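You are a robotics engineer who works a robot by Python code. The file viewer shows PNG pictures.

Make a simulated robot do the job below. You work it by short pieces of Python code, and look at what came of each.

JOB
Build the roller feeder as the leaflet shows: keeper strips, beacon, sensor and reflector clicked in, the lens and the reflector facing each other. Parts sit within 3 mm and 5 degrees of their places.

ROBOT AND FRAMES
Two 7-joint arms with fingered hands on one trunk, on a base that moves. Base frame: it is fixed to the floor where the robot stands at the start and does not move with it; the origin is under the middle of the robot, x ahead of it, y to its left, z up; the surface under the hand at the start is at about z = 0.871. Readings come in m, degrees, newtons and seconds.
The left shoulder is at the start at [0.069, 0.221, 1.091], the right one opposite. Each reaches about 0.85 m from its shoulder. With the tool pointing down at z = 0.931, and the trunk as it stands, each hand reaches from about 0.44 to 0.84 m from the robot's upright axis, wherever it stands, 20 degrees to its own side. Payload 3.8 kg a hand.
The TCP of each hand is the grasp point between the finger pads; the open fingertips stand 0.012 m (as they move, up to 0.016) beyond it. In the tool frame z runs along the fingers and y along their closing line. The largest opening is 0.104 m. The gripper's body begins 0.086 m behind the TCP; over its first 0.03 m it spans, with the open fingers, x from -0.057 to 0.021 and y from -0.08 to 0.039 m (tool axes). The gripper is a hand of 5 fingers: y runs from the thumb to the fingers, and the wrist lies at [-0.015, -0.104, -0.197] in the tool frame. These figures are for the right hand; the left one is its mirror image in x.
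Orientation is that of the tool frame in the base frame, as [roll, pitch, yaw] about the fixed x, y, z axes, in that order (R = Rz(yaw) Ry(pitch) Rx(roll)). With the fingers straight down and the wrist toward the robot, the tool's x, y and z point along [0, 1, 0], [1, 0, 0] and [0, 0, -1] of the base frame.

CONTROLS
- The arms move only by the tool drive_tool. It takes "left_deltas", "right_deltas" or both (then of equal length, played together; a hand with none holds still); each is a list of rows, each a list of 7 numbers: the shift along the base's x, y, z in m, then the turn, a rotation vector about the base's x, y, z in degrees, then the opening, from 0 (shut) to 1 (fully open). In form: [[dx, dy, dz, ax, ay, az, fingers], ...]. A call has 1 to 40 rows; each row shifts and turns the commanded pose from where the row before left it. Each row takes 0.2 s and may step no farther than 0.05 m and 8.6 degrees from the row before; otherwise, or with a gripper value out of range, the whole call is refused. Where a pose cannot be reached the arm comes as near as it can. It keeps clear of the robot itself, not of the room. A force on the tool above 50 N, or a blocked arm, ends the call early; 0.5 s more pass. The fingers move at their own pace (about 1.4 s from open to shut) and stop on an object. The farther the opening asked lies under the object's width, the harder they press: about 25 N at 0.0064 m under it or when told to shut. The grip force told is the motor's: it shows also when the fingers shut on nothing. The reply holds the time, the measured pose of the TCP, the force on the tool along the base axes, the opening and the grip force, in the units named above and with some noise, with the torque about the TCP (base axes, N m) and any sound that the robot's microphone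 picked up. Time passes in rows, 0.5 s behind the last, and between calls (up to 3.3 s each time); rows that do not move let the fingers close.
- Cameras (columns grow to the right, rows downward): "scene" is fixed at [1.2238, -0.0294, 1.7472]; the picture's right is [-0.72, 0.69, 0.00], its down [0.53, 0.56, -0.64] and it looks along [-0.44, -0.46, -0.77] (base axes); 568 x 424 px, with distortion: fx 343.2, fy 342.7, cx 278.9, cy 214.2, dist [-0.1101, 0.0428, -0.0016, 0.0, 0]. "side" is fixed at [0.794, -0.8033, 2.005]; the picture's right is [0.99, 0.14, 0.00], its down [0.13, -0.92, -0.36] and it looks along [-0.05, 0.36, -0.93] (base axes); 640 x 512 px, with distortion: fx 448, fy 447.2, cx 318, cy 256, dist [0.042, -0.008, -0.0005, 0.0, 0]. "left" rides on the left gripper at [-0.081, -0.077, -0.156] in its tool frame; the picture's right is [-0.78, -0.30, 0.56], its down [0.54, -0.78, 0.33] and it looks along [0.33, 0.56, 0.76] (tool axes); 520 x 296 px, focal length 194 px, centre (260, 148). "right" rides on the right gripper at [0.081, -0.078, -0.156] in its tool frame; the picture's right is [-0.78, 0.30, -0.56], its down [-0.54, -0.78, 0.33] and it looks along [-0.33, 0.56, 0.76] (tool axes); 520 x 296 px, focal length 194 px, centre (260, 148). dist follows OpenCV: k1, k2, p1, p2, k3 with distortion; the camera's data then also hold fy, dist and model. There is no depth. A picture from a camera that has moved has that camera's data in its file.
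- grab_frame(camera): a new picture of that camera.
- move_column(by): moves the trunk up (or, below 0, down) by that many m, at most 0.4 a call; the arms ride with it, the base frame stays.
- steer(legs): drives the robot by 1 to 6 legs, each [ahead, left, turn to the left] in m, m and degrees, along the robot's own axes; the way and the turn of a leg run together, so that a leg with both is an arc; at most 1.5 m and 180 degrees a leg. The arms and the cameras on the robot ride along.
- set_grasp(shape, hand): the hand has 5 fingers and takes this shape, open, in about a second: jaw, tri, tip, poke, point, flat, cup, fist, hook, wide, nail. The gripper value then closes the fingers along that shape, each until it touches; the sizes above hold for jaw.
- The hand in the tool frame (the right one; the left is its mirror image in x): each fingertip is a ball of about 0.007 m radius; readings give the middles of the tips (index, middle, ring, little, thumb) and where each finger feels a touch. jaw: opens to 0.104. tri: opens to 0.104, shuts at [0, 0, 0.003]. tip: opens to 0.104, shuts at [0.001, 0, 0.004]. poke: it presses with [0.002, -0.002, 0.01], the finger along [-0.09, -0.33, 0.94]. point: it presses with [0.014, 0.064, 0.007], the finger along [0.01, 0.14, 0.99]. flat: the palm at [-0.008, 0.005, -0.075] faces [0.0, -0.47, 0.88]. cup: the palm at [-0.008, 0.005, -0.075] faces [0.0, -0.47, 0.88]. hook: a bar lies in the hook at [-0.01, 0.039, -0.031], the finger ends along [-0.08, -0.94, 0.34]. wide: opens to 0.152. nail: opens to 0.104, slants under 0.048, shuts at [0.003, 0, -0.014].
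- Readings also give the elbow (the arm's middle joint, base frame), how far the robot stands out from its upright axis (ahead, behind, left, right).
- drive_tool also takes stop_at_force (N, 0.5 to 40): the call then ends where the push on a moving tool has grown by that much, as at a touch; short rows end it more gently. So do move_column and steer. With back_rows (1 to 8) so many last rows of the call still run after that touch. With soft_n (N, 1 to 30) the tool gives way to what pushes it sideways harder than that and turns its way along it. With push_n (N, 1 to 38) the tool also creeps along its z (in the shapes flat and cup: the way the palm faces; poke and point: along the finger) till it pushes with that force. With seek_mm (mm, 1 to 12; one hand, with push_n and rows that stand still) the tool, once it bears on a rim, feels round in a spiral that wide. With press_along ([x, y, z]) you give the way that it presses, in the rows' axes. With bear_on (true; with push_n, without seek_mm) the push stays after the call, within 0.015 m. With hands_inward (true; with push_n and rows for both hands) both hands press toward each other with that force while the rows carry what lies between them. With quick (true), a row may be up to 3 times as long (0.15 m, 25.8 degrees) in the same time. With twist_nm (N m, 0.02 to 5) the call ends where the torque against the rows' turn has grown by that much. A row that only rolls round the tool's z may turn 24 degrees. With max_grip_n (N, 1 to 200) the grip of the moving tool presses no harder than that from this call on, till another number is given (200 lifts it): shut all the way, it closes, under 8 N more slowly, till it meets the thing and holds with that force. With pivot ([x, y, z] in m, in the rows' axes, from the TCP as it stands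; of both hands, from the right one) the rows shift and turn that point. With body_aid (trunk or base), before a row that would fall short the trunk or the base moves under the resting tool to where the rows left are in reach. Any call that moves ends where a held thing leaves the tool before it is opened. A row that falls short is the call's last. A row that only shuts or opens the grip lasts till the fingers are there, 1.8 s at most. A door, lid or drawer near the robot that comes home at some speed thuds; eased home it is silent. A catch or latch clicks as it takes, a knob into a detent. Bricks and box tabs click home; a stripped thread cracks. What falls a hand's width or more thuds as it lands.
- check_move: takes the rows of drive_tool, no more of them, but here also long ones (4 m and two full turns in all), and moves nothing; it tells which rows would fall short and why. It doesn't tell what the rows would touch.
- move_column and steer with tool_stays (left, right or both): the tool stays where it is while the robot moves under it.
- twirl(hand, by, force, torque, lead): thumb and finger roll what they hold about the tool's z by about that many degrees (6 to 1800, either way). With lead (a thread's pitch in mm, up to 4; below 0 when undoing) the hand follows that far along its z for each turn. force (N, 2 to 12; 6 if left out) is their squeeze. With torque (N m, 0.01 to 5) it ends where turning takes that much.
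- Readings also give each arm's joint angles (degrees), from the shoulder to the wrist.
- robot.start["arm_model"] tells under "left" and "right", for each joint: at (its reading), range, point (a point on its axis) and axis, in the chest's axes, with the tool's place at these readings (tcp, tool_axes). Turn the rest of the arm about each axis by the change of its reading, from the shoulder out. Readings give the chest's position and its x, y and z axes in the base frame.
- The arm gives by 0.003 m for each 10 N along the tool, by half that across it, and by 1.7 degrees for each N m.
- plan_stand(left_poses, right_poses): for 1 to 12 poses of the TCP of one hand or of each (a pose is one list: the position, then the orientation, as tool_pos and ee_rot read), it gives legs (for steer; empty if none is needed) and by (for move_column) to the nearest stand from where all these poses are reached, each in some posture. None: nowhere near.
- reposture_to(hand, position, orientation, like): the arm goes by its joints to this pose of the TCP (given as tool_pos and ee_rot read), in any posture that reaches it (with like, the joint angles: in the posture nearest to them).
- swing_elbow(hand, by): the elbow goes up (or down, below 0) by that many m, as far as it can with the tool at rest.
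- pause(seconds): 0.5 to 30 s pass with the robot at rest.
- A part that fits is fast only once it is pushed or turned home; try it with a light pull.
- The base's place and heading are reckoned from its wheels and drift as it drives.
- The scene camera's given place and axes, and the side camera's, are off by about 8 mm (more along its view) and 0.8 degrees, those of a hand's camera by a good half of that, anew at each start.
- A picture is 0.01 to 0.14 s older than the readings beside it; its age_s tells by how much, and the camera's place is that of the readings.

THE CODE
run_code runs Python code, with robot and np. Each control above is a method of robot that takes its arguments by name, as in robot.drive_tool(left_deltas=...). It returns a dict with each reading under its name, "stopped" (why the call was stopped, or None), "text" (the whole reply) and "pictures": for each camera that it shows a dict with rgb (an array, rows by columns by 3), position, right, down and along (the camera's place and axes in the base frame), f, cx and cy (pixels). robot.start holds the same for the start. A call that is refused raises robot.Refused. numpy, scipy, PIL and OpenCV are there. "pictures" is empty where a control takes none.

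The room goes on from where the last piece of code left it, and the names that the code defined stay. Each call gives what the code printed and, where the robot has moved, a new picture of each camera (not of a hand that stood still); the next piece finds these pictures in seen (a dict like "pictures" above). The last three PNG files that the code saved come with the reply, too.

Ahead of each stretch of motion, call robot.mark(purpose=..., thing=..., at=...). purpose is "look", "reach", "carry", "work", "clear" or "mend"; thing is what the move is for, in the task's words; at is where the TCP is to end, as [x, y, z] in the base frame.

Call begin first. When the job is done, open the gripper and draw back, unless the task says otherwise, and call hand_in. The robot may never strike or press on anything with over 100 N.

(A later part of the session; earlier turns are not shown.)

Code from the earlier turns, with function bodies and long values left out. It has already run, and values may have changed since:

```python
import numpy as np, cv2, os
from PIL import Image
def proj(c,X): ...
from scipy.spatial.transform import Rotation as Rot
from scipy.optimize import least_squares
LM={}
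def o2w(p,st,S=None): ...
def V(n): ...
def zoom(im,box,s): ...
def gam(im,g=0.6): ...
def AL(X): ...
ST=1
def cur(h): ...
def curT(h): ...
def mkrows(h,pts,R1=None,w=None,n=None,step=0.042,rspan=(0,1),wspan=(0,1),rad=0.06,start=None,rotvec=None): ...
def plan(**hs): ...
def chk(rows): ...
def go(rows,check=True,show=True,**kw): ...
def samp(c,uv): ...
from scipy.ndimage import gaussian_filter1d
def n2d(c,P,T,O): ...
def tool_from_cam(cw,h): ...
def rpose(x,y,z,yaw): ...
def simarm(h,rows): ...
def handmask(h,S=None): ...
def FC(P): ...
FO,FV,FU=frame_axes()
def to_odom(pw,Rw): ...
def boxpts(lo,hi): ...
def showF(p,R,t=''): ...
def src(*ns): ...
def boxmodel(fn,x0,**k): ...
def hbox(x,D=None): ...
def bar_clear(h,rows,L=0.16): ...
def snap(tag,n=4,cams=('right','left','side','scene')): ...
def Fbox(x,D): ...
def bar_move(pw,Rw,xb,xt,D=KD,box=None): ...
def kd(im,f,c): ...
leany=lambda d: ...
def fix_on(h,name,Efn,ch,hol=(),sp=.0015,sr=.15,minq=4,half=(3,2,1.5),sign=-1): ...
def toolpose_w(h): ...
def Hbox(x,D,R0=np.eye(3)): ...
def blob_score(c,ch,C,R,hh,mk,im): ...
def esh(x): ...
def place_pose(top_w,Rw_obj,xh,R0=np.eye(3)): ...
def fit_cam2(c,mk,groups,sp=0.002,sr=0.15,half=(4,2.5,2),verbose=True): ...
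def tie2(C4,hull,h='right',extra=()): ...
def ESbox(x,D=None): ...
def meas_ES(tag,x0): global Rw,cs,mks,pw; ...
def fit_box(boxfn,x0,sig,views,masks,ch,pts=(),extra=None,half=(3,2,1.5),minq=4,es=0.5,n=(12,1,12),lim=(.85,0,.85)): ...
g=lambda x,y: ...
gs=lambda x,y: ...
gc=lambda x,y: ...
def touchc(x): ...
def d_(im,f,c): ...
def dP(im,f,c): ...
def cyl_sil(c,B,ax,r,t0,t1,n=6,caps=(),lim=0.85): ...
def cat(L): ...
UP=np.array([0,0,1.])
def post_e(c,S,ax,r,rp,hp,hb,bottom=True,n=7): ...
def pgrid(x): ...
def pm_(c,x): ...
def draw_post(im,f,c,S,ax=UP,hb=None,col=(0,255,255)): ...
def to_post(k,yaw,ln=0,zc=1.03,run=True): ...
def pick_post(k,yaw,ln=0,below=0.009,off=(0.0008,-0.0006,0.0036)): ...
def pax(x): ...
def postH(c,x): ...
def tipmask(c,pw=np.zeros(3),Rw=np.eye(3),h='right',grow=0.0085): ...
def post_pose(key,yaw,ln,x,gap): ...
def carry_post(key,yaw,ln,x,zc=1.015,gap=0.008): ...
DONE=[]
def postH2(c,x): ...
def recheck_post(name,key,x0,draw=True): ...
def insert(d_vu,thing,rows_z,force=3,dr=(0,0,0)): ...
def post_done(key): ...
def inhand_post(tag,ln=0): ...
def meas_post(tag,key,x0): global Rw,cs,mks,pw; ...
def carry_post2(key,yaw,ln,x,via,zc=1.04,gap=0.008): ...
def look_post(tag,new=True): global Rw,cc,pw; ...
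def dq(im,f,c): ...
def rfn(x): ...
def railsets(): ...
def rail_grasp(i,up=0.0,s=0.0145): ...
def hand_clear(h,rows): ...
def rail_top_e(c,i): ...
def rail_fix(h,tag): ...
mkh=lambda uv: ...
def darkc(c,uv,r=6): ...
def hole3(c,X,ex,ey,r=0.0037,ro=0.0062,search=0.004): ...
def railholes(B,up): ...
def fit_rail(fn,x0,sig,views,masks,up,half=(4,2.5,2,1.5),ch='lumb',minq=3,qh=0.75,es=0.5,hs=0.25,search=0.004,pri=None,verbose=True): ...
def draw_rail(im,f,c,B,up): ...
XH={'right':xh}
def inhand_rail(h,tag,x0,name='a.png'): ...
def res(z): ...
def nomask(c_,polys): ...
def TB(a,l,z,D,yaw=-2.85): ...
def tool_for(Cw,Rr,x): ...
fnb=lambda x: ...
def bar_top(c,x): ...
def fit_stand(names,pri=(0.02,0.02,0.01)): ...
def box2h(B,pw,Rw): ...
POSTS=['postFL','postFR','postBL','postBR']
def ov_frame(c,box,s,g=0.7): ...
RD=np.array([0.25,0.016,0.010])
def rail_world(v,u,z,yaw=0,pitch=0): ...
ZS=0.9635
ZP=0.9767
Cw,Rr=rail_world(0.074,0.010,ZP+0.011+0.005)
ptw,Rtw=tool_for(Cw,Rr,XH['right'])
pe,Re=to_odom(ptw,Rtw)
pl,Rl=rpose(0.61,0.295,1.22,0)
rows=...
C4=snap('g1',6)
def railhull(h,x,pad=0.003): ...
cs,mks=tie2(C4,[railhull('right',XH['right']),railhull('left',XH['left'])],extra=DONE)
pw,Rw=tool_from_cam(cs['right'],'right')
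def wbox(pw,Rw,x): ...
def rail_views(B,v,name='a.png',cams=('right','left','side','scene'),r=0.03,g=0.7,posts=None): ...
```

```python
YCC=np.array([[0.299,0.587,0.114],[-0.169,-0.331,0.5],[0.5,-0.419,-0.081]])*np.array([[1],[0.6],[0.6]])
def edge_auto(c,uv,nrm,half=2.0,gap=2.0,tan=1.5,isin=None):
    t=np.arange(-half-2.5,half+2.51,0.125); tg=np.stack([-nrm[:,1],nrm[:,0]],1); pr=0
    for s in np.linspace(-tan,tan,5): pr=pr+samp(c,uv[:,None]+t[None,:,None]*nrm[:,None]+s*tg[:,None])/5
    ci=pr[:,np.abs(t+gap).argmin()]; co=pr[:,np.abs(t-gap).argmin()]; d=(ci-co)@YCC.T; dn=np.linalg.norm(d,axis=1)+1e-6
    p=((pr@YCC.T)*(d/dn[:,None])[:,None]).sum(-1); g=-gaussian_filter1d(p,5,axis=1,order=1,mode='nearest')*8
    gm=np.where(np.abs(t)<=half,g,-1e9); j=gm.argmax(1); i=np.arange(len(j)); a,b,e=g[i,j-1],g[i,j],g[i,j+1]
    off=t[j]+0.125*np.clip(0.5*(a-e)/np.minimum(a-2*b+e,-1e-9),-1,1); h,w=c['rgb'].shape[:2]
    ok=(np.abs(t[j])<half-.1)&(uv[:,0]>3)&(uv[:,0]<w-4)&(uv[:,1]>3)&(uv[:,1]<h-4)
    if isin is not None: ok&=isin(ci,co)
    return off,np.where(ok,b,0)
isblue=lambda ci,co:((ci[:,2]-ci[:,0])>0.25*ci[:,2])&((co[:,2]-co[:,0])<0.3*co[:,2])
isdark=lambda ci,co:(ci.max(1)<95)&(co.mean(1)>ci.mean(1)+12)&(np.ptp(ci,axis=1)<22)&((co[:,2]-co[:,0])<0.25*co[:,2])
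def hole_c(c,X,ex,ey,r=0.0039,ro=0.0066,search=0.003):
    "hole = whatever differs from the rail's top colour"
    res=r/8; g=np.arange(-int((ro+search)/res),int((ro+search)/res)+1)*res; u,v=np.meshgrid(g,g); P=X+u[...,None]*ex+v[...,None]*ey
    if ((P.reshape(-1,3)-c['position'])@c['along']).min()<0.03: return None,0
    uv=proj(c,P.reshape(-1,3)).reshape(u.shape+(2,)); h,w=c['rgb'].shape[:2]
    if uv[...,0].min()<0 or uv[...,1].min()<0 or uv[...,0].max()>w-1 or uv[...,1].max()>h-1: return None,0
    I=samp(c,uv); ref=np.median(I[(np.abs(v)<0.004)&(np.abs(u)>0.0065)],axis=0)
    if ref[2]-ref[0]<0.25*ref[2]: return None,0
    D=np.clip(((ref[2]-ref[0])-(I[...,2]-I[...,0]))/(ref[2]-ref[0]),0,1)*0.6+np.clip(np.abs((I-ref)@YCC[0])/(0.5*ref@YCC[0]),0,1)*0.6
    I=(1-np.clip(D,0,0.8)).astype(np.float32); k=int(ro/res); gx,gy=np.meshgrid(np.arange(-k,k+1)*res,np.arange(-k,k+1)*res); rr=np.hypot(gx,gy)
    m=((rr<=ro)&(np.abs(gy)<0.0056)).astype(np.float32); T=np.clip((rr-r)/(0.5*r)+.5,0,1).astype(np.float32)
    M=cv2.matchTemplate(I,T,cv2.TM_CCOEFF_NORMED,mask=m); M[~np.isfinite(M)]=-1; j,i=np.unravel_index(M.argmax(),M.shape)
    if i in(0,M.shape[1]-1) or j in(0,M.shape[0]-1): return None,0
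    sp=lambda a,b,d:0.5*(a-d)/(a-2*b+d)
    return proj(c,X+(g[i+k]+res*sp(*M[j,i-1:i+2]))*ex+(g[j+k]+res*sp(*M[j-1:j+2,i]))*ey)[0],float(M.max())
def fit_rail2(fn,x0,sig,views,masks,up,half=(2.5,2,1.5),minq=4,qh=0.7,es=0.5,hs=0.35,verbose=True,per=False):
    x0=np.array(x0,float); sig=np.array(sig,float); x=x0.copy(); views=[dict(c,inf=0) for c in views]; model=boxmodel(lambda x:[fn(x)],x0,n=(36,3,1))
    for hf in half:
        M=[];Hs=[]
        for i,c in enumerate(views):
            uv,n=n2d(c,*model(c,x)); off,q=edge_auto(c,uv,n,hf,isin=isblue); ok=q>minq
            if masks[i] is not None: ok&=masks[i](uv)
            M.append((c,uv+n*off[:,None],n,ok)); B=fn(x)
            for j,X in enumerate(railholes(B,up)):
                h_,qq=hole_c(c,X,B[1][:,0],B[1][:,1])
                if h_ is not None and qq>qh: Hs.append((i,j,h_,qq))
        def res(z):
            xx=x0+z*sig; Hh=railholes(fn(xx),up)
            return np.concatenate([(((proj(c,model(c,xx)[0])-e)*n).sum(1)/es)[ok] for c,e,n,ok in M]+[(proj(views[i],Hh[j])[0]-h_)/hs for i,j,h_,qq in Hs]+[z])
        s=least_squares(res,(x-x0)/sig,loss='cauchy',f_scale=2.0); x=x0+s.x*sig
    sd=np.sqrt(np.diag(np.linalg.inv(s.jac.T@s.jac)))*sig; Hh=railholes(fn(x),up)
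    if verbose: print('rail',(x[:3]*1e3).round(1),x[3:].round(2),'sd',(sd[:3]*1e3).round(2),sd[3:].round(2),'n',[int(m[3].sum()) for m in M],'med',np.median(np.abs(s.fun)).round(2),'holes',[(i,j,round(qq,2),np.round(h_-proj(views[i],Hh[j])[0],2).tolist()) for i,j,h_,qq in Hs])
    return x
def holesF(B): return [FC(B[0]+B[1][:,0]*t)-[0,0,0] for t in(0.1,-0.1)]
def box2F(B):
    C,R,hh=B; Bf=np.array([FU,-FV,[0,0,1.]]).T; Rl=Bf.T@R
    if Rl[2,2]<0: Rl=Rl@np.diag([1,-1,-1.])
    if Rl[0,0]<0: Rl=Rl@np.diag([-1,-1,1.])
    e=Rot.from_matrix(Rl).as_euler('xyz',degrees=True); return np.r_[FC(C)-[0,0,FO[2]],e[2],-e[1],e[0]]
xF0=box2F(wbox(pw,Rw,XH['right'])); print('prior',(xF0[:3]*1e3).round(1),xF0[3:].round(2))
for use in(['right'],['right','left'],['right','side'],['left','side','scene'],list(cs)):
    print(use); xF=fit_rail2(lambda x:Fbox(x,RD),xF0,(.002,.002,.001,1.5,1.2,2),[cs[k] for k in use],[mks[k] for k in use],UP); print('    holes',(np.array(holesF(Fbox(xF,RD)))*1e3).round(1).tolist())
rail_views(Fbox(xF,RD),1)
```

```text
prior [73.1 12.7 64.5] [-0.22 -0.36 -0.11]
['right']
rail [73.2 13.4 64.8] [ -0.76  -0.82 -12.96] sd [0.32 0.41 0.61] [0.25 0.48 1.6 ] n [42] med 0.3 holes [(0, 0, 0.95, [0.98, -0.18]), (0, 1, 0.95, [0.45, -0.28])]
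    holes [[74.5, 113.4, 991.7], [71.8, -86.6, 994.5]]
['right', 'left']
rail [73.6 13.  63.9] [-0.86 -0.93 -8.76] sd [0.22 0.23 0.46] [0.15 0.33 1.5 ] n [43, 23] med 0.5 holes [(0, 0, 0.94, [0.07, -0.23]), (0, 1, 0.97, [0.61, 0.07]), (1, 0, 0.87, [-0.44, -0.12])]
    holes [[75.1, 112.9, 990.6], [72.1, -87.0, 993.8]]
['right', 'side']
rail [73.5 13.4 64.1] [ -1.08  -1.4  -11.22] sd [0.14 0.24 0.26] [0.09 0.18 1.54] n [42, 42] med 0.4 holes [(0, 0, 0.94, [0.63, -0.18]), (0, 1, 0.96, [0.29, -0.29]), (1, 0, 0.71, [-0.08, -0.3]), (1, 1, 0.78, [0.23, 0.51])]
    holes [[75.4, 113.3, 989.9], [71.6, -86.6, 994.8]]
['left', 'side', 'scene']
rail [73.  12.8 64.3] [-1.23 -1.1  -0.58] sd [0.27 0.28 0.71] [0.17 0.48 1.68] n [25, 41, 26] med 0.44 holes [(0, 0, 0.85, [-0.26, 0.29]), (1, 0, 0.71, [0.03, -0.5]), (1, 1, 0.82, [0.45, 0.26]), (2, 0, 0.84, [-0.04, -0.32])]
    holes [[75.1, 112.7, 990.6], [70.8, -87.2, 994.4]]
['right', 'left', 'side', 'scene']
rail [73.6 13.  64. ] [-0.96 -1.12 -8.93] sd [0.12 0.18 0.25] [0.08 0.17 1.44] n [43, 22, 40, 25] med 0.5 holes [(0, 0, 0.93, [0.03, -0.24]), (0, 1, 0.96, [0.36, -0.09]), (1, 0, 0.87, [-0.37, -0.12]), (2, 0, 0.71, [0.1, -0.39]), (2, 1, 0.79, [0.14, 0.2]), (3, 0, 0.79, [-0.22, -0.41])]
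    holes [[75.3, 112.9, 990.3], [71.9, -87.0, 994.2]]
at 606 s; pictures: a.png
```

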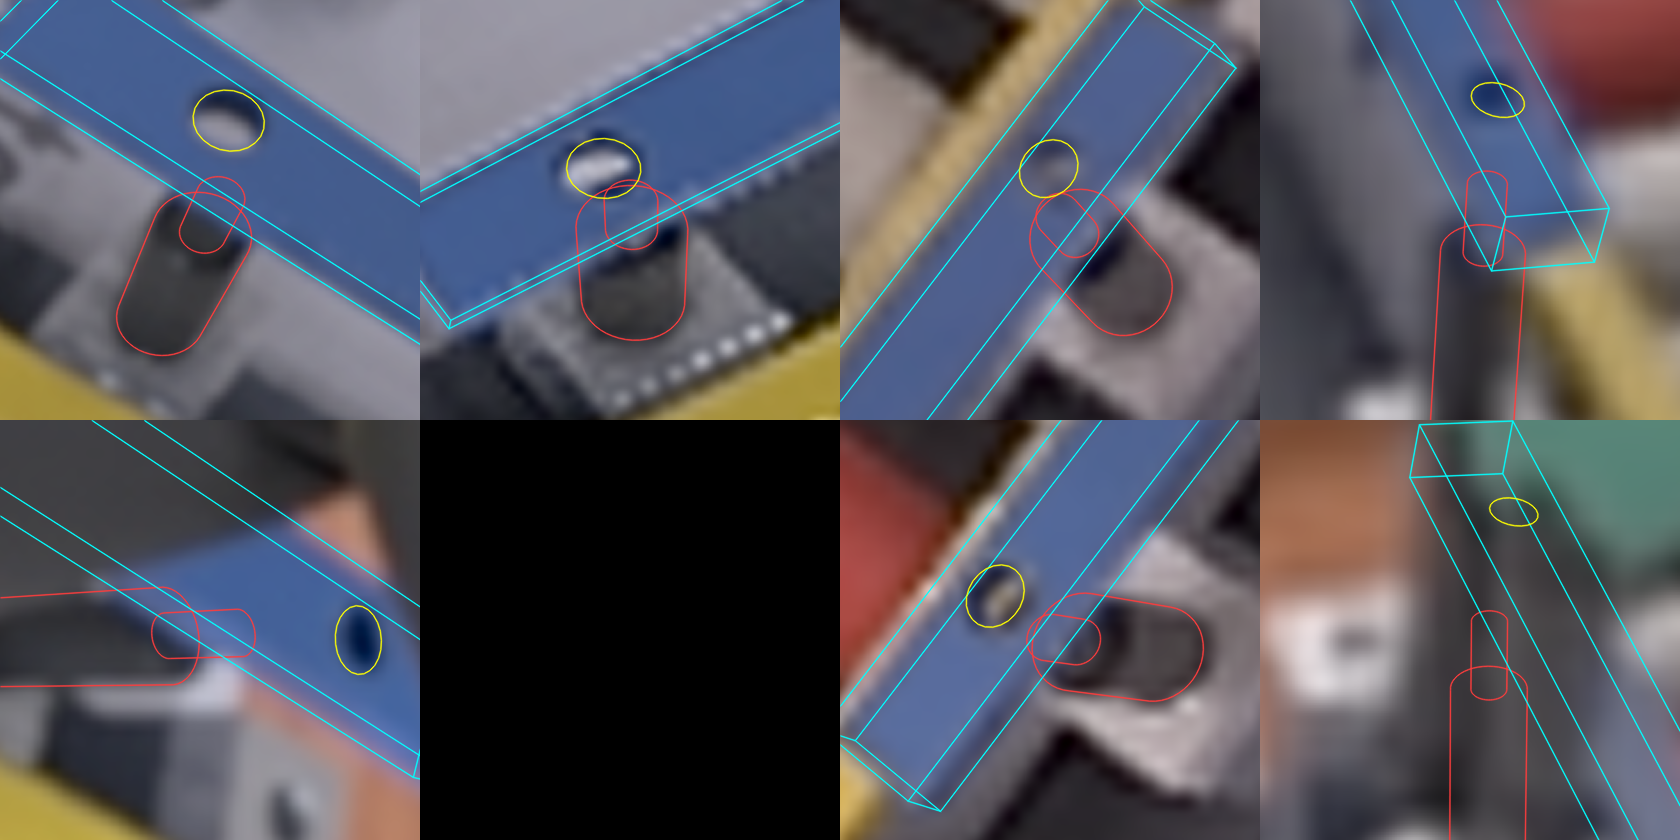

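```python
def fit_rail3(fn,x0,sig,views,masks,up,half=(2.5,2,1.5),minq=4,qh=0.7,es=0.6,hs=0.35,verbose=True):
    x0=np.array(x0,float); sig=np.array(sig,float); x=x0.copy(); views=[dict(c,inf=0) for c in views]; model=boxmodel(lambda x:[fn(x)],x0,n=(36,3,1)); nv=len(views); b=np.zeros(nv)
    for hf in half:
        M=[];Hs=[]
        for i,c in enumerate(views):
            uv,n=n2d(c,*model(c,x)); off,q=edge_auto(c,uv,n,hf,isin=isblue); ok=q>minq
            if masks[i] is not None: ok&=masks[i](uv)
            dl=(samp(c,uv+n*(off[:,None]+2))-samp(c,uv+n*(off[:,None]-2)))@YCC[0]/80
            M.append((c,uv+n*off[:,None],n,ok,np.clip(dl,-1,1.5))); B=fn(x)
            for j,X in enumerate(railholes(B,up)):
                h_,qq=hole_c(c,X,B[1][:,0],B[1][:,1])
                if h_ is not None and qq>qh: Hs.append((i,j,h_,qq))
        def res(z):
            xx=x0+z[:6]*sig; Hh=railholes(fn(xx),up)
            return np.concatenate([((((proj(c,model(c,xx)[0])-e)*n).sum(1)-0.5*z[6+i]*dl-0.3*z[6+nv+i])/es)[ok] for i,(c,e,n,ok,dl) in enumerate(M)]+[(proj(views[i],Hh[j])[0]-h_)/hs for i,j,h_,qq in Hs]+[z*1.0])
        s=least_squares(res,np.r_[(x-x0)/sig,b,b*0],loss='soft_l1',f_scale=1.5); x=x0+s.x[:6]*sig; b=s.x[6:6+nv]
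    sd=np.sqrt(np.diag(np.linalg.inv(s.jac.T@s.jac)))[:6]*sig; Hh=railholes(fn(x),up)
    if verbose: print('rail',(x[:3]*1e3).round(1),x[3:].round(2),'sd',(sd[:3]*1e3).round(2),sd[3:].round(2),'n',[int(m[3].sum()) for m in M],'bias',(s.x[6:]*np.repeat([.5,.3],nv)).round(2),'med',np.median(np.abs(s.fun)).round(2),'holes',[(i,j,np.round(h_-proj(views[i],Hh[j])[0],1).tolist()) for i,j,h_,qq in Hs])
    return x
for use in(['right'],['right','left'],['right','side'],['left','side','scene'],list(cs)):
    print(use); xF=fit_rail3(lambda x:Fbox(x,RD),xF0,(.002,.002,.001,1.5,1.2,2),[cs[k] for k in use],[mks[k] for k in use],UP); print('    holes',(np.array(holesF(Fbox(xF,RD)))*1e3).round(1).tolist())
c63,m63=tie2({'right':V('R63'),'left':V('L63')},[],extra=DONE)
def fit_post(k,views,masks,verbose=True):
    Bp=np.r_[LM[k][:2],0.914]
    def geo(x):
        S=np.r_[LM[k][:2],ZS+x[2]]+x[0]*FV+x[1]*FU; ax=S-Bp; return S,ax/np.linalg.norm(ax)
    x=np.zeros(3); sig=np.array([.0015,.0015,.002]); nv=len(views); z=np.zeros(3+nv)
    for hf in(2,1.5):
        M=[]
        for c,mk in zip(views,masks):
            uv,n=n2d(c,*post_e(c,*geo(x),0.006,0.003,0.0132,0.036,bottom=False,n=9)); off,q=edge_auto(c,uv,n,hf,gap=1.5,isin=isdark); ok=(q>4)&mk(uv); M.append((c,uv+n*off[:,None],n,ok))
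        def res(z): return np.concatenate([((((proj(c,post_e(c,*geo(z[:3]*sig),0.006,0.003,0.0132,0.036,bottom=False,n=9)[0])-e)*n).sum(1)-0.4*z[3+i])/0.4)[ok] for i,(c,e,n,ok) in enumerate(M)]+[z])
        s=least_squares(res,z,loss='soft_l1',f_scale=1.5); z=s.x; x=z[:3]*sig
    sd=np.sqrt(np.diag(np.linalg.inv(s.jac.T@s.jac)))[:3]*sig; S,ax=geo(x)
    if verbose: print(k,'shoulder dv,du,dz',(x*1e3).round(1),'sd',(sd*1e3).round(2),'n',[int(m[3].sum()) for m in M],'pin top',(FC(S+ax*0.0132)*1e3).round(1))
    return S,ax
allm=lambda uv:np.ones(len(uv),bool)
for k in POSTS: fit_post(k,[cs[j] for j in cs]+[c63['right'],c63['left']],[mks[j] for j in cs]+[handmask('right'),handmask('left')])
```

```text
['right']
rail [72.7 13.  65.6] [-0.51 -0.16 -3.39] sd [0.37 0.34 0.7 ] [0.27 0.52 2.46] n [42] bias [0.1  0.46] med 0.12 holes [(0, 0, [0.0, 0.4]), (0, 1, [0.3, 0.2])]
    holes [[73.6, 112.9, 993.6], [71.8, -87.0, 994.1]]
['right', 'left']
rail [73.  13.1 65.1] [-0.82 -0.8  -1.51] sd [0.26 0.23 0.46] [0.17 0.33 1.85] n [43, 25] bias [0.11 0.03 0.42 0.03] med 0.16 holes [(0, 0, [-0.1, 0.6]), (0, 1, [0.0, 0.2]), (1, 0, [-0.3, 0.1])]
    holes [[74.5, 113.1, 992.0], [71.6, -86.8, 994.7]]
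['right', 'side']
rail [73.3 13.4 64.5] [-1.03 -1.13 -2.69] sd [0.16 0.21 0.3 ] [0.11 0.21 2.18] n [44, 42] bias [-0.03  0.46  0.45 -0.21] med 0.26 holes [(0, 0, [0.1, 0.6]), (0, 1, [0.2, 0.2]), (1, 0, [-0.0, -0.2]), (1, 1, [0.1, 0.4])]
    holes [[75.1, 113.3, 990.8], [71.5, -86.6, 994.7]]
['left', 'side', 'scene']
rail [73.3 12.9 64.6] [-1.1  -0.98 -0.25] sd [0.3  0.28 0.79] [0.18 0.5  1.82] n [25, 43, 25] bias [ 0.36  0.5   0.33 -0.01 -0.24  0.06] med 0.25 holes [(0, 0, [-0.2, 0.4]), (1, 0, [0.0, -0.4]), (1, 1, [0.2, 0.1]), (2, 0, [-0.0, -0.2])]
    holes [[75.2, 112.9, 991.1], [71.4, -87.1, 994.5]]
['right', 'left', 'side', 'scene']
rail [73.3 13.1 64.6] [-1.01 -1.14 -1.55] sd [0.14 0.19 0.26] [0.09 0.17 1.74] n [42, 25, 42, 25] bias [ 0.15  0.25  0.5   0.36  0.35 -0.03 -0.22  0.08] med 0.24 holes [(0, 0, [-0.2, 0.5]), (0, 1, [-0.0, 0.2]), (1, 0, [-0.1, 0.1]), (2, 0, [0.0, -0.3]), (2, 1, [0.2, 0.2]), (3, 0, [-0.1, -0.3])]
    holes [[75.0, 113.1, 990.9], [71.5, -86.9, 994.8]]
right n [45, 84] med 0.35 shift [ 0.3  0.3 -0.1] [ 0.01  0.   -0.1 ]
left n [12, 36] med 0.15 shift [-0.5  0.4 -0.5] [ 0.06  0.01 -0.04]
postFL shoulder dv,du,dz [ 0.4 -1.4 -0.5] sd [0.21 0.35 1.05] n [0, 20, 0, 27, 0, 3] pin top [-73.4 108.2 976.2]
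postFR shoulder dv,du,dz [-0.1 -0.5  1.5] sd [0.29 0.3  0.97] n [0, 0, 0, 0, 24, 18] pin top [-74.1 -90.7 978.2]
postBL shoulder dv,du,dz [-0.1  0.3  0.6] sd [0.27 0.15 0.75] n [18, 9, 11, 17, 20, 0] pin top [ 73.9 110.4 977.3]
postBR shoulder dv,du,dz [-0.5  0.1  0.1] sd [0.9  0.46 1.53] n [0, 0, 16, 0, 27, 0] pin top [ 73.3 -89.8 976.8]
at 606 s; pictures: none, as the robot has not moved
```

```python
PIN={'postBL':(0.0739,0.1103),'postBR':(0.0736,-0.0898),'postFL':(-0.0735,0.1086),'postFR':(-0.0741,-0.0906)}
def rail_target(v,z,pitch,roll=0):
    a,b=(PIN['postBL'],PIN['postBR']) if v>0 else (PIN['postFL'],PIN['postFR'])
    return np.array([(a[0]+b[0])/2,(a[1]+b[1])/2,z,-np.degrees((a[0]-b[0])/0.2),pitch,roll])
def rail_meas(h,tag,x0,hulls,uses=None,sig=(.0015,.0015,.001,0.8,1.0,2)):
    global cs,mks,pw,Rw
    C4=snap(tag,6); cs,mks=tie2(C4,hulls,extra=DONE); pw,Rw=tool_from_cam(cs[h],h); showF(pw,Rw,'vis'); showF(*toolpose_w(h),'read')
    for use in uses or([h],[k for k in cs if k!=h],list(cs)):
        x=fit_rail3(lambda x:Fbox(x,RD),x0,sig,[cs[k] for k in use],[mks[k] for k in use],UP); print('    ',use,'holes',(np.array(holesF(Fbox(x,RD)))*1e3).round(1).tolist())
    rail_views(Fbox(x,RD),x[0]); return x
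def Fhull(x,pad=0.003): C,R,hh=Fbox(x,RD); return C+boxpts(-hh-pad,hh+pad)@R.T
xF[5]=-1; xt=rail_target(1,xF[2]-0.0055,-1.15,-1); print(xt,(np.array(holesF(Fbox(xt,RD)))*1e3).round(1))
dp,dr=bar_move(pw,Rw,xF,xt,RD); print(dp,dr)
r=go({'right':[[*(dp*[.6,.6,.4]),*(dr*.6),0],[*(dp*[.4,.4,.6]),*(dr*.4),0]]},check=False,stop_at_force=3)
xF=rail_meas('right','g2',xt,[Fhull(xt),railhull('left',XH['left'])])
```

```text
[ 0.0737  0.0102  0.0591 -0.0859 -1.15   -1.    ] [[ 73.9 110.2 985.3]
 [ 73.6 -89.7 989.4]]
[-0.0004 -0.0029 -0.0055] [-0.0068  0.0021  0.9195]
t=606.6 stopped=None
 right: p=[0.6344, -0.7346, 0.9895] rot=[179.5, -0.1, 75.3] F=[0.1, 0.2, -1.5] T=[-0.01, 0.01, -0.02] w=0.0109 g=10.0 q=[83.3, 7.0, -81.4, 61.7, 47.0, -69.0, 56.7] el=[0.248, -0.8933, 1.1879]
 left_touch: [[-0.0083, 0.0048, 0.0038], [0.009, 0.0071, 0.0031], None, None, [0.0002, -0.01, 0.0033]]
 right_touch: [[0.0091, 0.0071, 0.0033], [-0.0084, 0.0063, 0.0034], None, None, [-0.0005, -0.0084, 0.0023]]
 right joints allow a turn about the tool's z of: [50.0, -70.0]
  table right [ 0.7608 -0.4629  0.9895  0.2025]
right n [31, 53] med 0.25 shift [ 1.   2.7 -0.3] [-0.12 -0.01 -0.47]
left n [30, 28] med 0.2 shift [ 1.3 -0.3 -1.6] [-0.03 -0.05 -0.09]
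side n [64, 8] med 0.2 shift [0.6 0.3 2.7] [ 0.01 -0.02  0.06]
scene n [17, 38] med 0.47 shift [ 0.1 -0.7 -0.4] [-0.   -0.02  0.03]
vis v,u,z-top [75.1  9.6 62.8] yaw 1.59 lean v,u [ 0.53 -0.18]
read v,u,z-top [74.8  8.  61.2] yaw 1.98 lean v,u [0.5  0.12]
rail [74.  10.  59.6] [-0.68 -1.33 -2.17] sd [0.3  0.33 0.55] [0.24 0.47 1.81] n [43] bias [0.42 0.11] med 0.11 holes [(0, 0, [-0.1, 0.3]), (0, 1, [-0.1, 0.0])]
     ['right'] holes [[75.2, 110.0, 985.5], [72.9, -90.0, 990.2]]
rail [74.4  9.5 59.4] [-0.27 -0.63 -1.26] sd [0.32 0.27 0.77] [0.17 0.47 1.82] n [23, 45, 25] bias [ 0.32  0.31  0.21  0.04 -0.1   0.08] med 0.27 holes [(0, 0, [-0.3, 0.2]), (1, 0, [0.1, 0.0]), (1, 1, [-0.3, -0.2]), (2, 0, [-0.1, -0.1])]
     ['left', 'side', 'scene'] holes [[74.9, 109.5, 986.5], [73.9, -90.5, 988.7]]
rail [74.1  9.6 59.6] [-0.4  -0.84 -2.09] sd [0.15 0.16 0.28] [0.09 0.17 1.64] n [44, 23, 42, 25] bias [ 0.43  0.18  0.43  0.23  0.13  0.06 -0.05  0.09] med 0.25 holes [(0, 0, [-0.4, 0.1]), (0, 1, [0.2, 0.3]), (1, 0, [-0.3, 0.1]), (2, 0, [0.1, 0.1]), (2, 1, [0.0, 0.1]), (3, 0, [-0.1, -0.1])]
     ['right', 'left', 'side', 'scene'] holes [[74.8, 109.6, 986.4], [73.4, -90.4, 989.4]]
at 607 s; pictures: scene, right, side, a.png
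```

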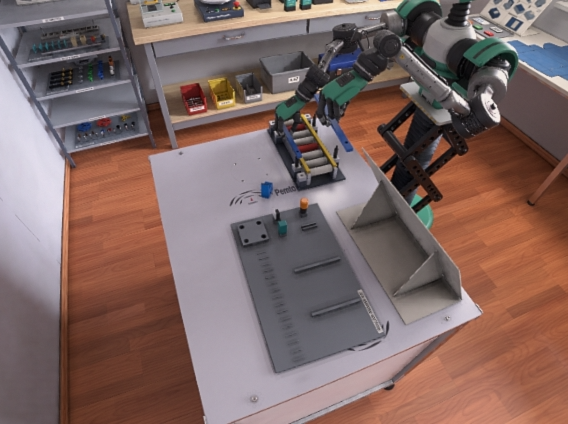

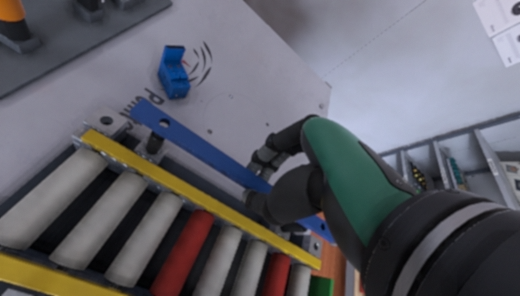

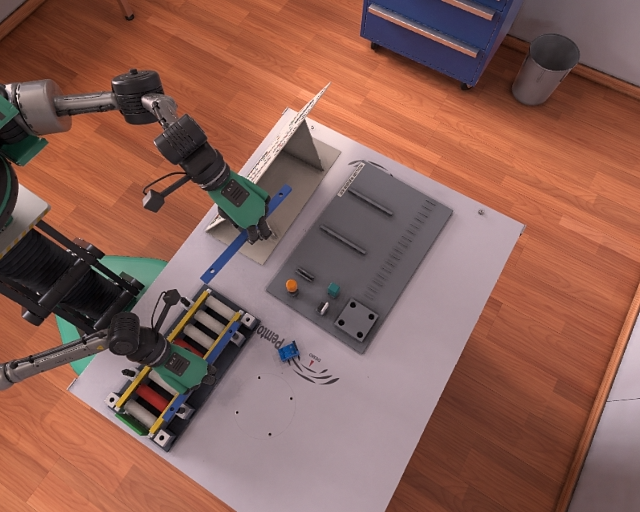

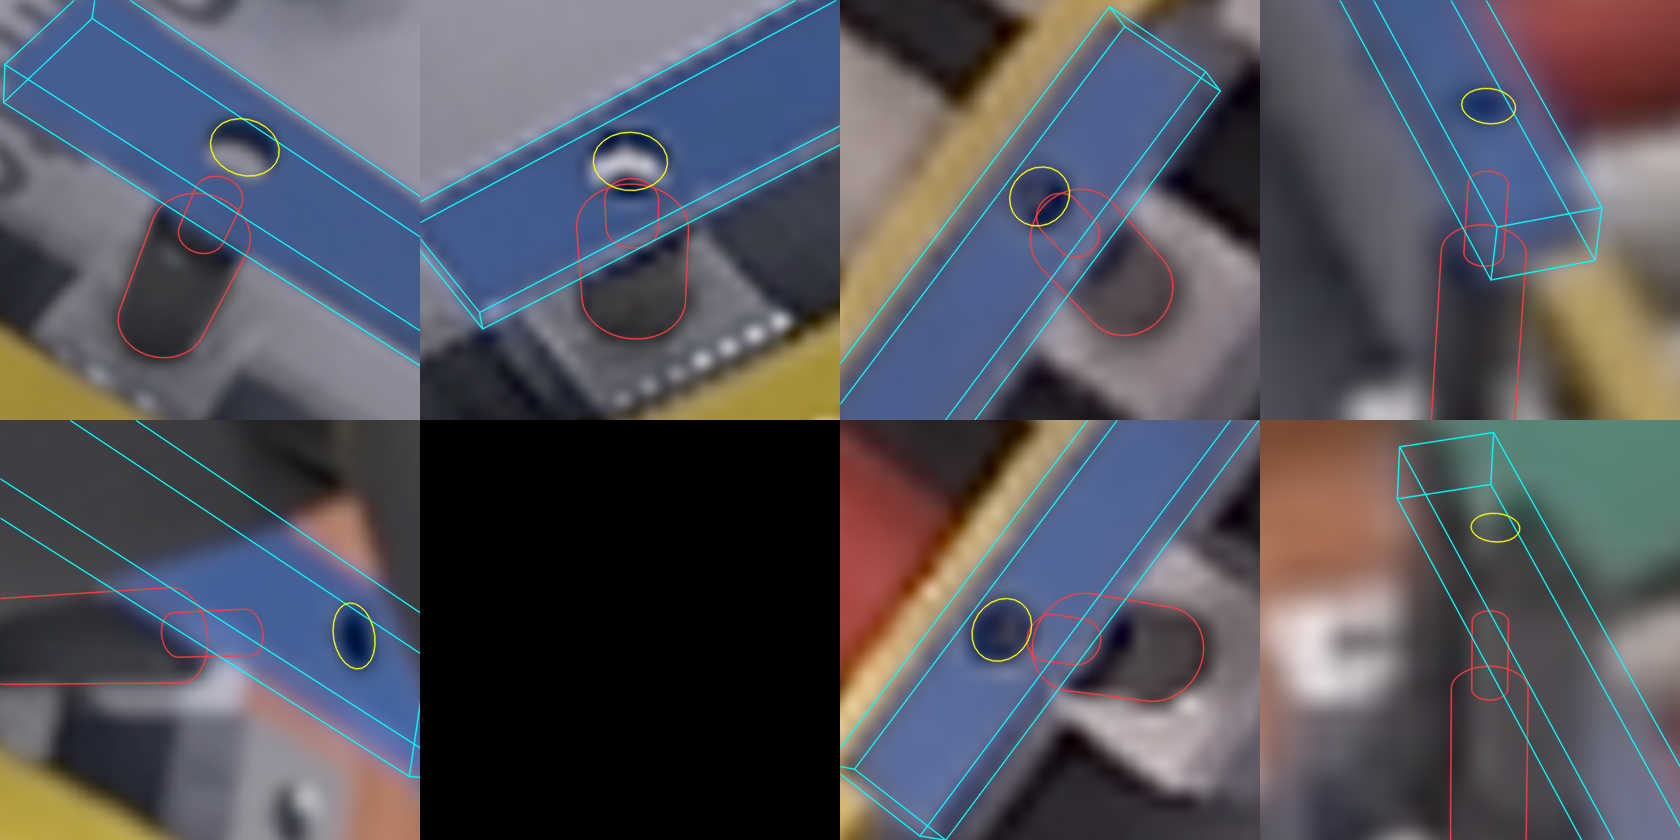

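```python
xt=rail_target(1,xF[2],xF[4],xF[5]); dp,dr=bar_move(pw,Rw,xF,xt,RD); print(dp,dr)
rows=[[dp[0]*1.15,dp[1]*1.15,-0.0015,*(dr*1.1),0]]+[[0,0,-z,0,0,0,0] for z in(0.0015,0.002,0.002,0.002,0.002)]
z0=cur('right')[0][2]
r=go({'right':rows},check=False,stop_at_force=2.5); dz=z0-cur('right')[0][2]; print(dz)
xt[2]-=dz
xF=rail_meas('right','g3',xt,[Fhull(xt),railhull('left',XH['left'])],sig=(.0015,.0015,.0015,0.8,2.0,2))
```

```text
[-0.0001  0.0007  0.    ] [ 0.     -0.      0.3157]
t=608.1 stopped=None
 right: p=[0.634, -0.7323, 0.981] rot=[179.5, 0.0, 75.9] F=[-0.2, 0.5, 1.2] T=[-0.01, 0.01, -0.01] w=0.0112 g=9.7 q=[82.3, 6.8, -81.7, 61.4, 46.4, -67.8, 56.5] el=[0.2421, -0.894, 1.1791]
 left_touch: [[-0.008, 0.0056, 0.0038], [0.0084, 0.0073, 0.0033], None, None, [-0.0004, -0.0098, 0.0028]]
 right_touch: [[0.0091, 0.0081, 0.005], [-0.0084, 0.0061, 0.0022], None, None, [0.0, -0.009, 0.0032]]
 right joints allow a turn about the tool's z of: [50.0, -70.0]
  table right [ 0.7599 -0.4608  0.981   0.8034]
0.008500000000000063
right n [28, 51] med 0.29 shift [ 1.2  1.8 -0.8] [-0.05 -0.03 -0.36]
left n [30, 26] med 0.23 shift [ 1.3 -0.4 -1.6] [-0.03 -0.04 -0.08]
side n [64, 9] med 0.21 shift [0.6 0.3 2.5] [ 0.01 -0.02  0.06]
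scene n [17, 38] med 0.45 shift [ 0.1 -0.7 -0.4] [-0.   -0.02  0.03]
vis v,u,z-top [74.2 10.6 52.3] yaw 2.15 lean v,u [ 0.53 -0.16]
read v,u,z-top [73.8 10.  52.7] yaw 2.58 lean v,u [0.5  0.02]
rail [73.2 10.1 49.9] [-0.86 -2.95 -2.29] sd [0.76 0.41 1.5 ] [0.43 0.86 1.75] n [44] bias [0.34 0.25] med 0.11 holes [(0, 0, [-0.2, -0.1])]
     ['right'] holes [[74.7, 109.9, 973.0], [71.7, -89.8, 983.3]]
rail [73.7 10.3 51. ] [-0.96 -3.01 -2.52] sd [0.37 0.29 1.08] [0.21 0.67 1.87] n [22, 39, 24] bias [ 0.34  0.34  0.93  0.15 -0.06  0.17] med 0.33 holes [(0, 0, [0.0, 0.3]), (1, 0, [0.5, 0.4]), (1, 1, [-0.2, -0.1])]
     ['left', 'side', 'scene'] holes [[75.4, 110.2, 974.1], [72.1, -89.5, 984.5]]
rail [73.1 10.2 50.1] [-1.06 -3.31 -1.88] sd [0.18 0.17 0.38] [0.1  0.23 1.61] n [45, 25, 42, 26] bias [ 0.35 -0.03  0.46  0.83  0.23  0.02 -0.09  0.2 ] med 0.25 holes [(0, 0, [-0.2, 0.0]), (1, 0, [-0.3, -0.0]), (2, 0, [0.5, 0.3]), (2, 1, [0.1, -0.0])]
     ['right', 'left', 'side', 'scene'] holes [[75.0, 110.0, 972.6], [71.3, -89.6, 984.1]]
at 608 s; pictures: scene, right, side, a.png
```

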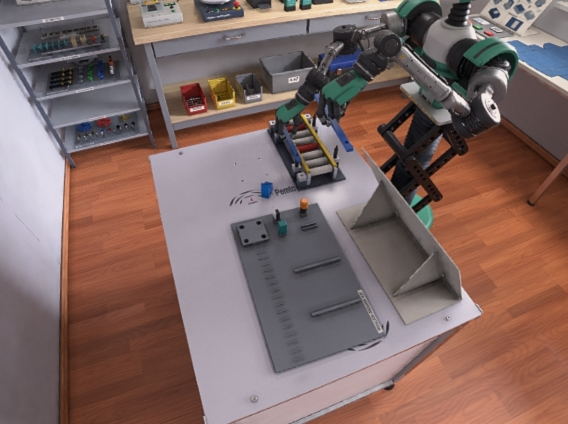

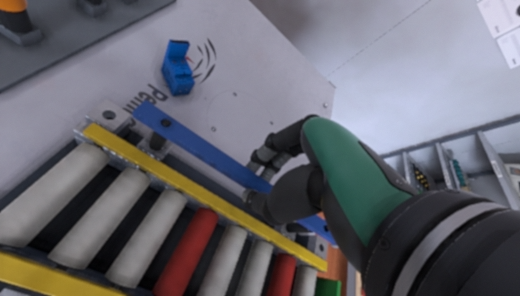

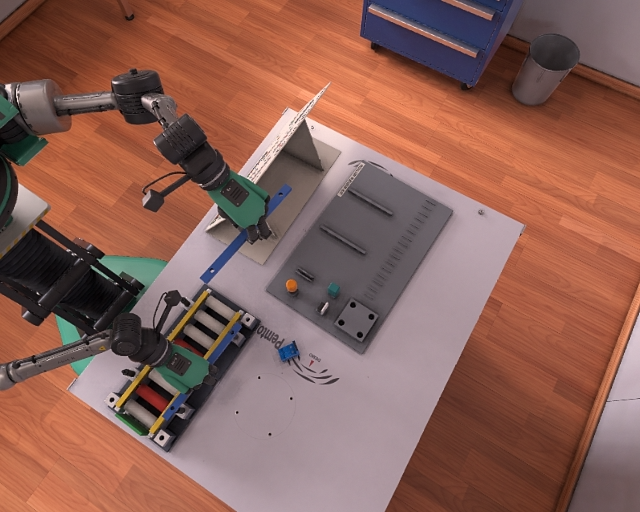

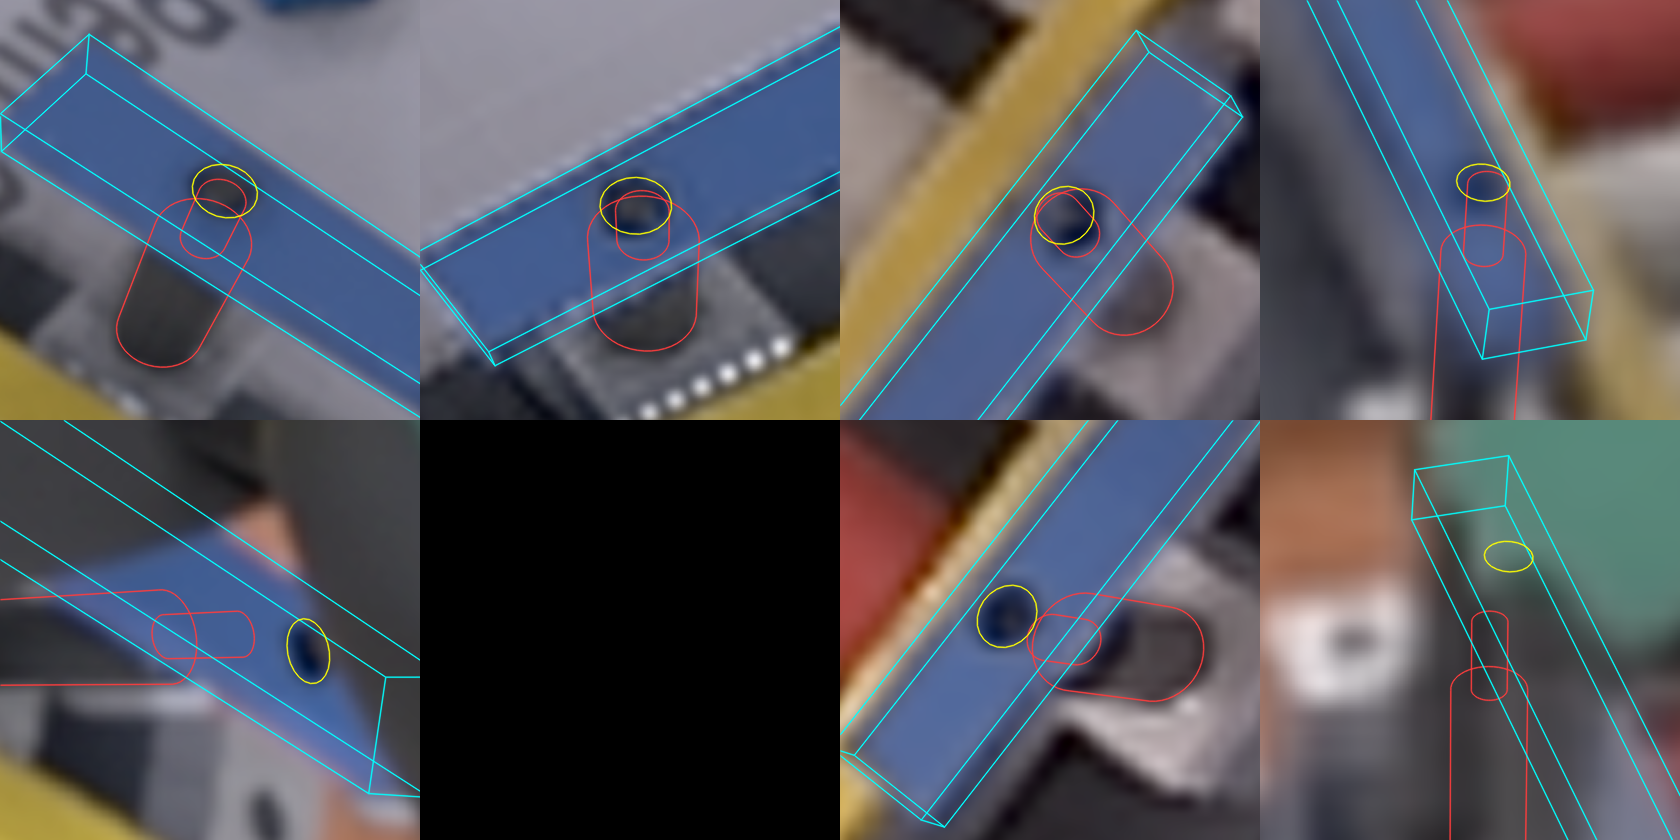

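```python
xF[3]=-1.0
xt=rail_target(1,xF[2],xF[4],xF[5]); dp,dr=bar_move(pw,Rw,xF,xt,RD); print(dp,dr)
robot.mark(purpose="work",thing="back guide rail (right hole onto its pin)",at=(cur('right')[0]+dp-[0,0,0.009]).tolist())
r=go({'right':[[*(dp*.5),*(dr*.5),0]]*2},check=False,stop_at_force=3)
xF=rail_meas('right','g4',xt,[Fhull(xt),railhull('left',XH['left'])],sig=(.0015,.0015,.0015,0.8,2.0,2))
```

```text
[ 0.0006 -0.0001  0.    ] [0.     0.     0.9141]
t=608.9 stopped=None
 right: p=[0.6356, -0.7338, 0.9812] rot=[179.5, 0.1, 76.7] F=[-0.5, 0.4, 1.7] T=[-0.03, -0.02, 0.02] w=0.0112 g=9.6 q=[82.3, 6.8, -81.6, 61.0, 46.7, -67.3, 55.3] el=[0.2421, -0.894, 1.1791]
 left_touch: [[-0.0085, 0.0053, 0.0036], [0.009, 0.0077, 0.0034], None, None, [0.0002, -0.0104, 0.0029]]
 right_touch: [[0.0087, 0.0066, 0.0039], [-0.0095, 0.0063, 0.0038], None, None, [-0.0004, -0.0085, 0.003]]
 right joints allow a turn about the tool's z of: [50.0, -70.0]
  table right [ 0.7618 -0.4618  0.9812  1.6043]
right n [31, 52] med 0.32 shift [ 0.8  1.1 -0.2] [-0.1  -0.03 -0.42]
left n [28, 27] med 0.23 shift [ 1.3 -0.3 -1.6] [-0.03 -0.05 -0.08]
side n [63, 9] med 0.2 shift [0.6 0.3 2.6] [ 0.01 -0.02  0.06]
scene n [17, 38] med 0.47 shift [ 0.1 -0.7 -0.4] [-0.   -0.02  0.03]
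vis v,u,z-top [75.5 10.6 52.3] yaw 3.05 lean v,u [ 0.64 -0.21]
read v,u,z-top [75.7  9.1 52.9] yaw 3.38 lean v,u [ 0.51 -0.07]
rail [74.1 10.3 50.5] [-0.26 -3.52 -2.5 ] sd [0.49 0.39 1.  ] [0.28 0.59 1.78] n [46] bias [0.36 0.21] med 0.11 holes [(0, 0, [-0.1, 0.1])]
     ['right'] holes [[74.6, 110.1, 972.6], [73.7, -89.5, 984.9]]
rail [74.6 10.7 50.8] [-0.11 -3.64 -1.22] sd [0.36 0.29 1.04] [0.19 0.63 1.86] n [26, 42, 25] bias [ 0.13  0.43  0.78  0.03 -0.08  0.14] med 0.28 holes [(0, 0, [-0.2, -0.0]), (1, 0, [0.3, 0.5]), (1, 1, [-0.1, 0.1])]
     ['left', 'side', 'scene'] holes [[74.8, 110.5, 972.7], [74.4, -89.1, 985.4]]
rail [74.4 10.4 50. ] [-0.2  -3.44 -1.58] sd [0.18 0.17 0.4 ] [0.09 0.22 1.64] n [46, 26, 43, 25] bias [ 0.34  0.02  0.44  0.75  0.22 -0.02 -0.08  0.14] med 0.18 holes [(0, 0, [-0.0, 0.2]), (1, 0, [-0.4, -0.0]), (2, 0, [0.3, 0.3]), (2, 1, [0.0, 0.1])]
     ['right', 'left', 'side', 'scene'] holes [[74.7, 110.2, 972.3], [74.0, -89.4, 984.3]]
at 609 s; pictures: scene, side, a.png
```

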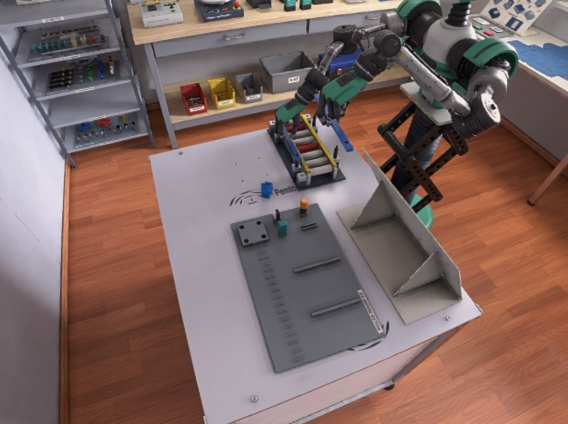

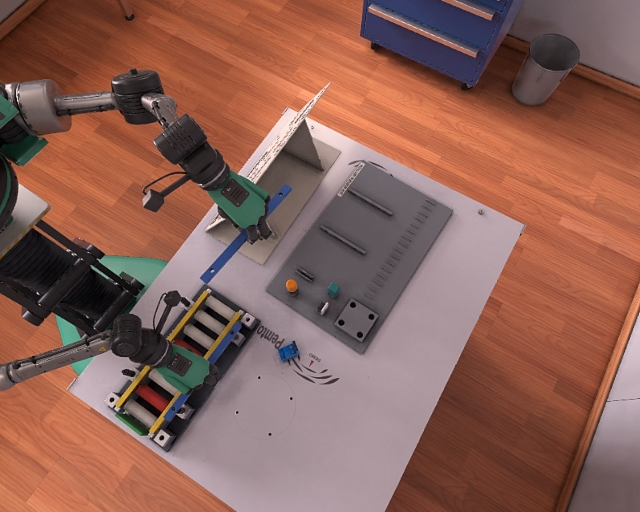

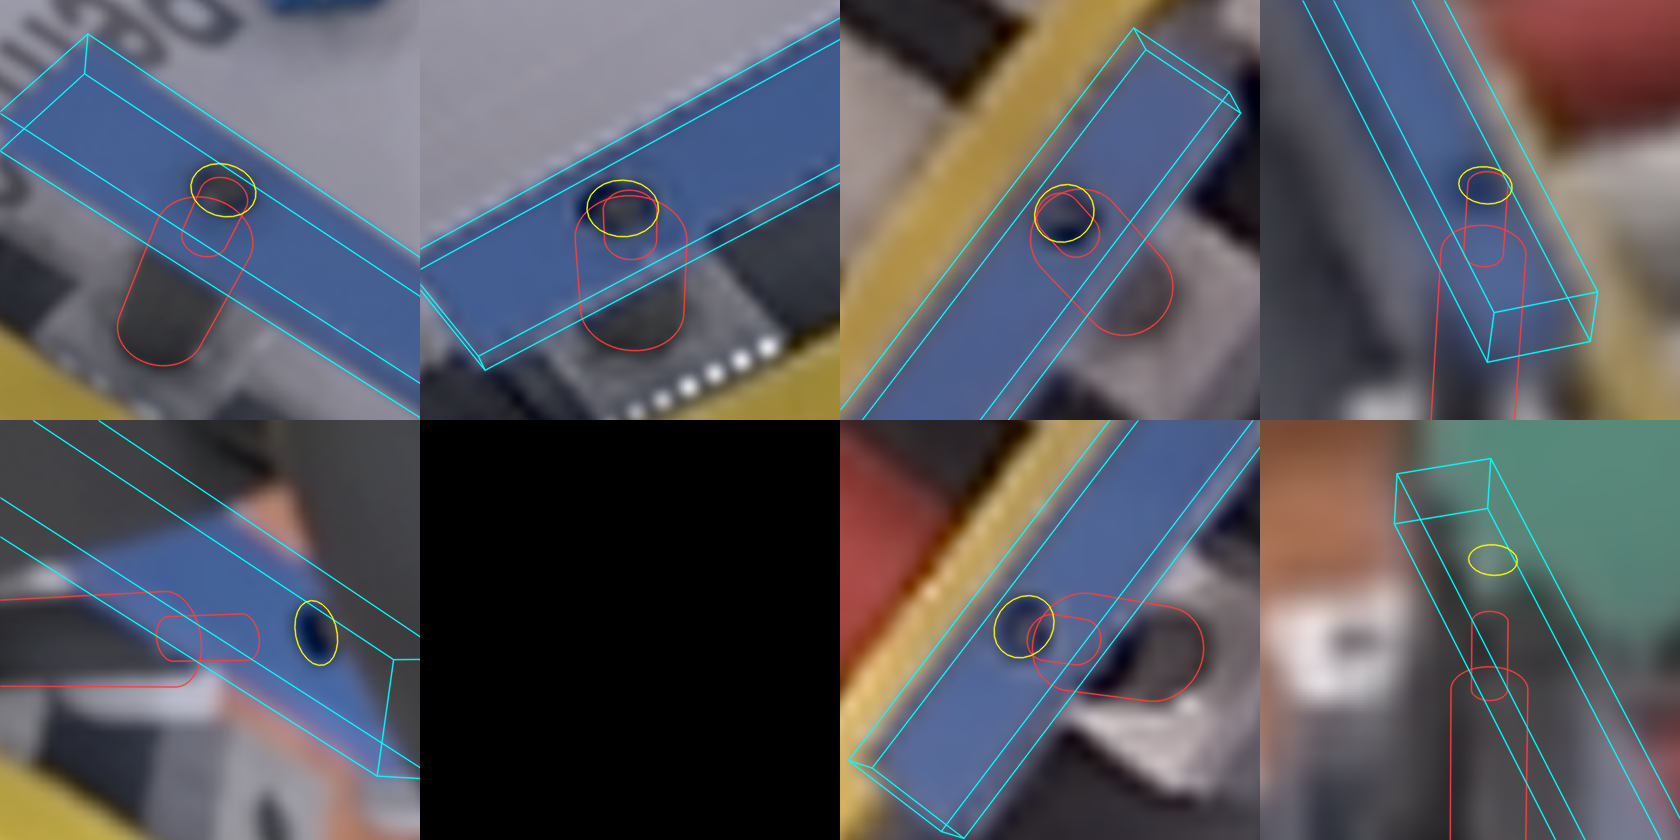

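```python
CS={'g4':cs}
tags=['g1','g2','g3','g4']; RC={}
for t in tags:
    RC[t]=tie2({'right':V('R'+t)},[railhull('right',XH['right'])+[0,0,dz_] for dz_ in(0,0.012)],extra=DONE)[0]['right']
def rect_view(c,S,e1,e2,r1,r2,res=0.0001,g=0.6):
    u,v=np.meshgrid(np.arange(*r1,res),np.arange(*r2,res)[::-1]); P=S+u[...,None]*e1+v[...,None]*e2
    return gam(np.clip(samp(c,proj(c,P.reshape(-1,3)).reshape(u.shape+(2,))),0,255).astype(np.uint8),g)
ims=[]
S=np.r_[LM['postBR'][:2],ZS]
for c in [c63['right']]+[RC[t] for t in tags]:
    d=S-c['position']; d[2]=0; d/=np.linalg.norm(d); e1=np.cross(d,UP)
    im=rect_view(c,S,e1,UP,(-0.016,0.016),(-0.045,0.03)); im=np.ascontiguousarray(im)
    for x_ in(100,220): cv2.line(im,(x_,300),(x_,670),(255,0,0),1)
    for x_ in(130,190): cv2.line(im,(x_,168),(x_,300),(255,0,0),1)
    cv2.line(im,(130,168),(190,168),(255,0,0),1); cv2.line(im,(100,300),(220,300),(255,0,0),1); ims.append(im); print(np.round([e1@FV,e1@FU],2))
Image.fromarray(np.hstack(ims)).save('a.png')
```

```text
right n [32, 54] med 0.34 shift [ 1.8  1.3 -0.2] [-0.18 -0.04 -0.42]
right n [29, 53] med 0.26 shift [ 1.   2.5 -0.2] [-0.1  -0.02 -0.46]
right n [33, 51] med 0.33 shift [ 1.2  1.7 -0.8] [-0.05 -0.04 -0.31]
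right n [33, 52] med 0.36 shift [ 0.8  1.1 -0.2] [-0.12 -0.03 -0.39]
[ 0.45 -0.89]
[-0.91 -0.42]
[-0.91 -0.42]
[-0.9  -0.43]
[-0.9  -0.43]
at 609 s; pictures: a.png
```

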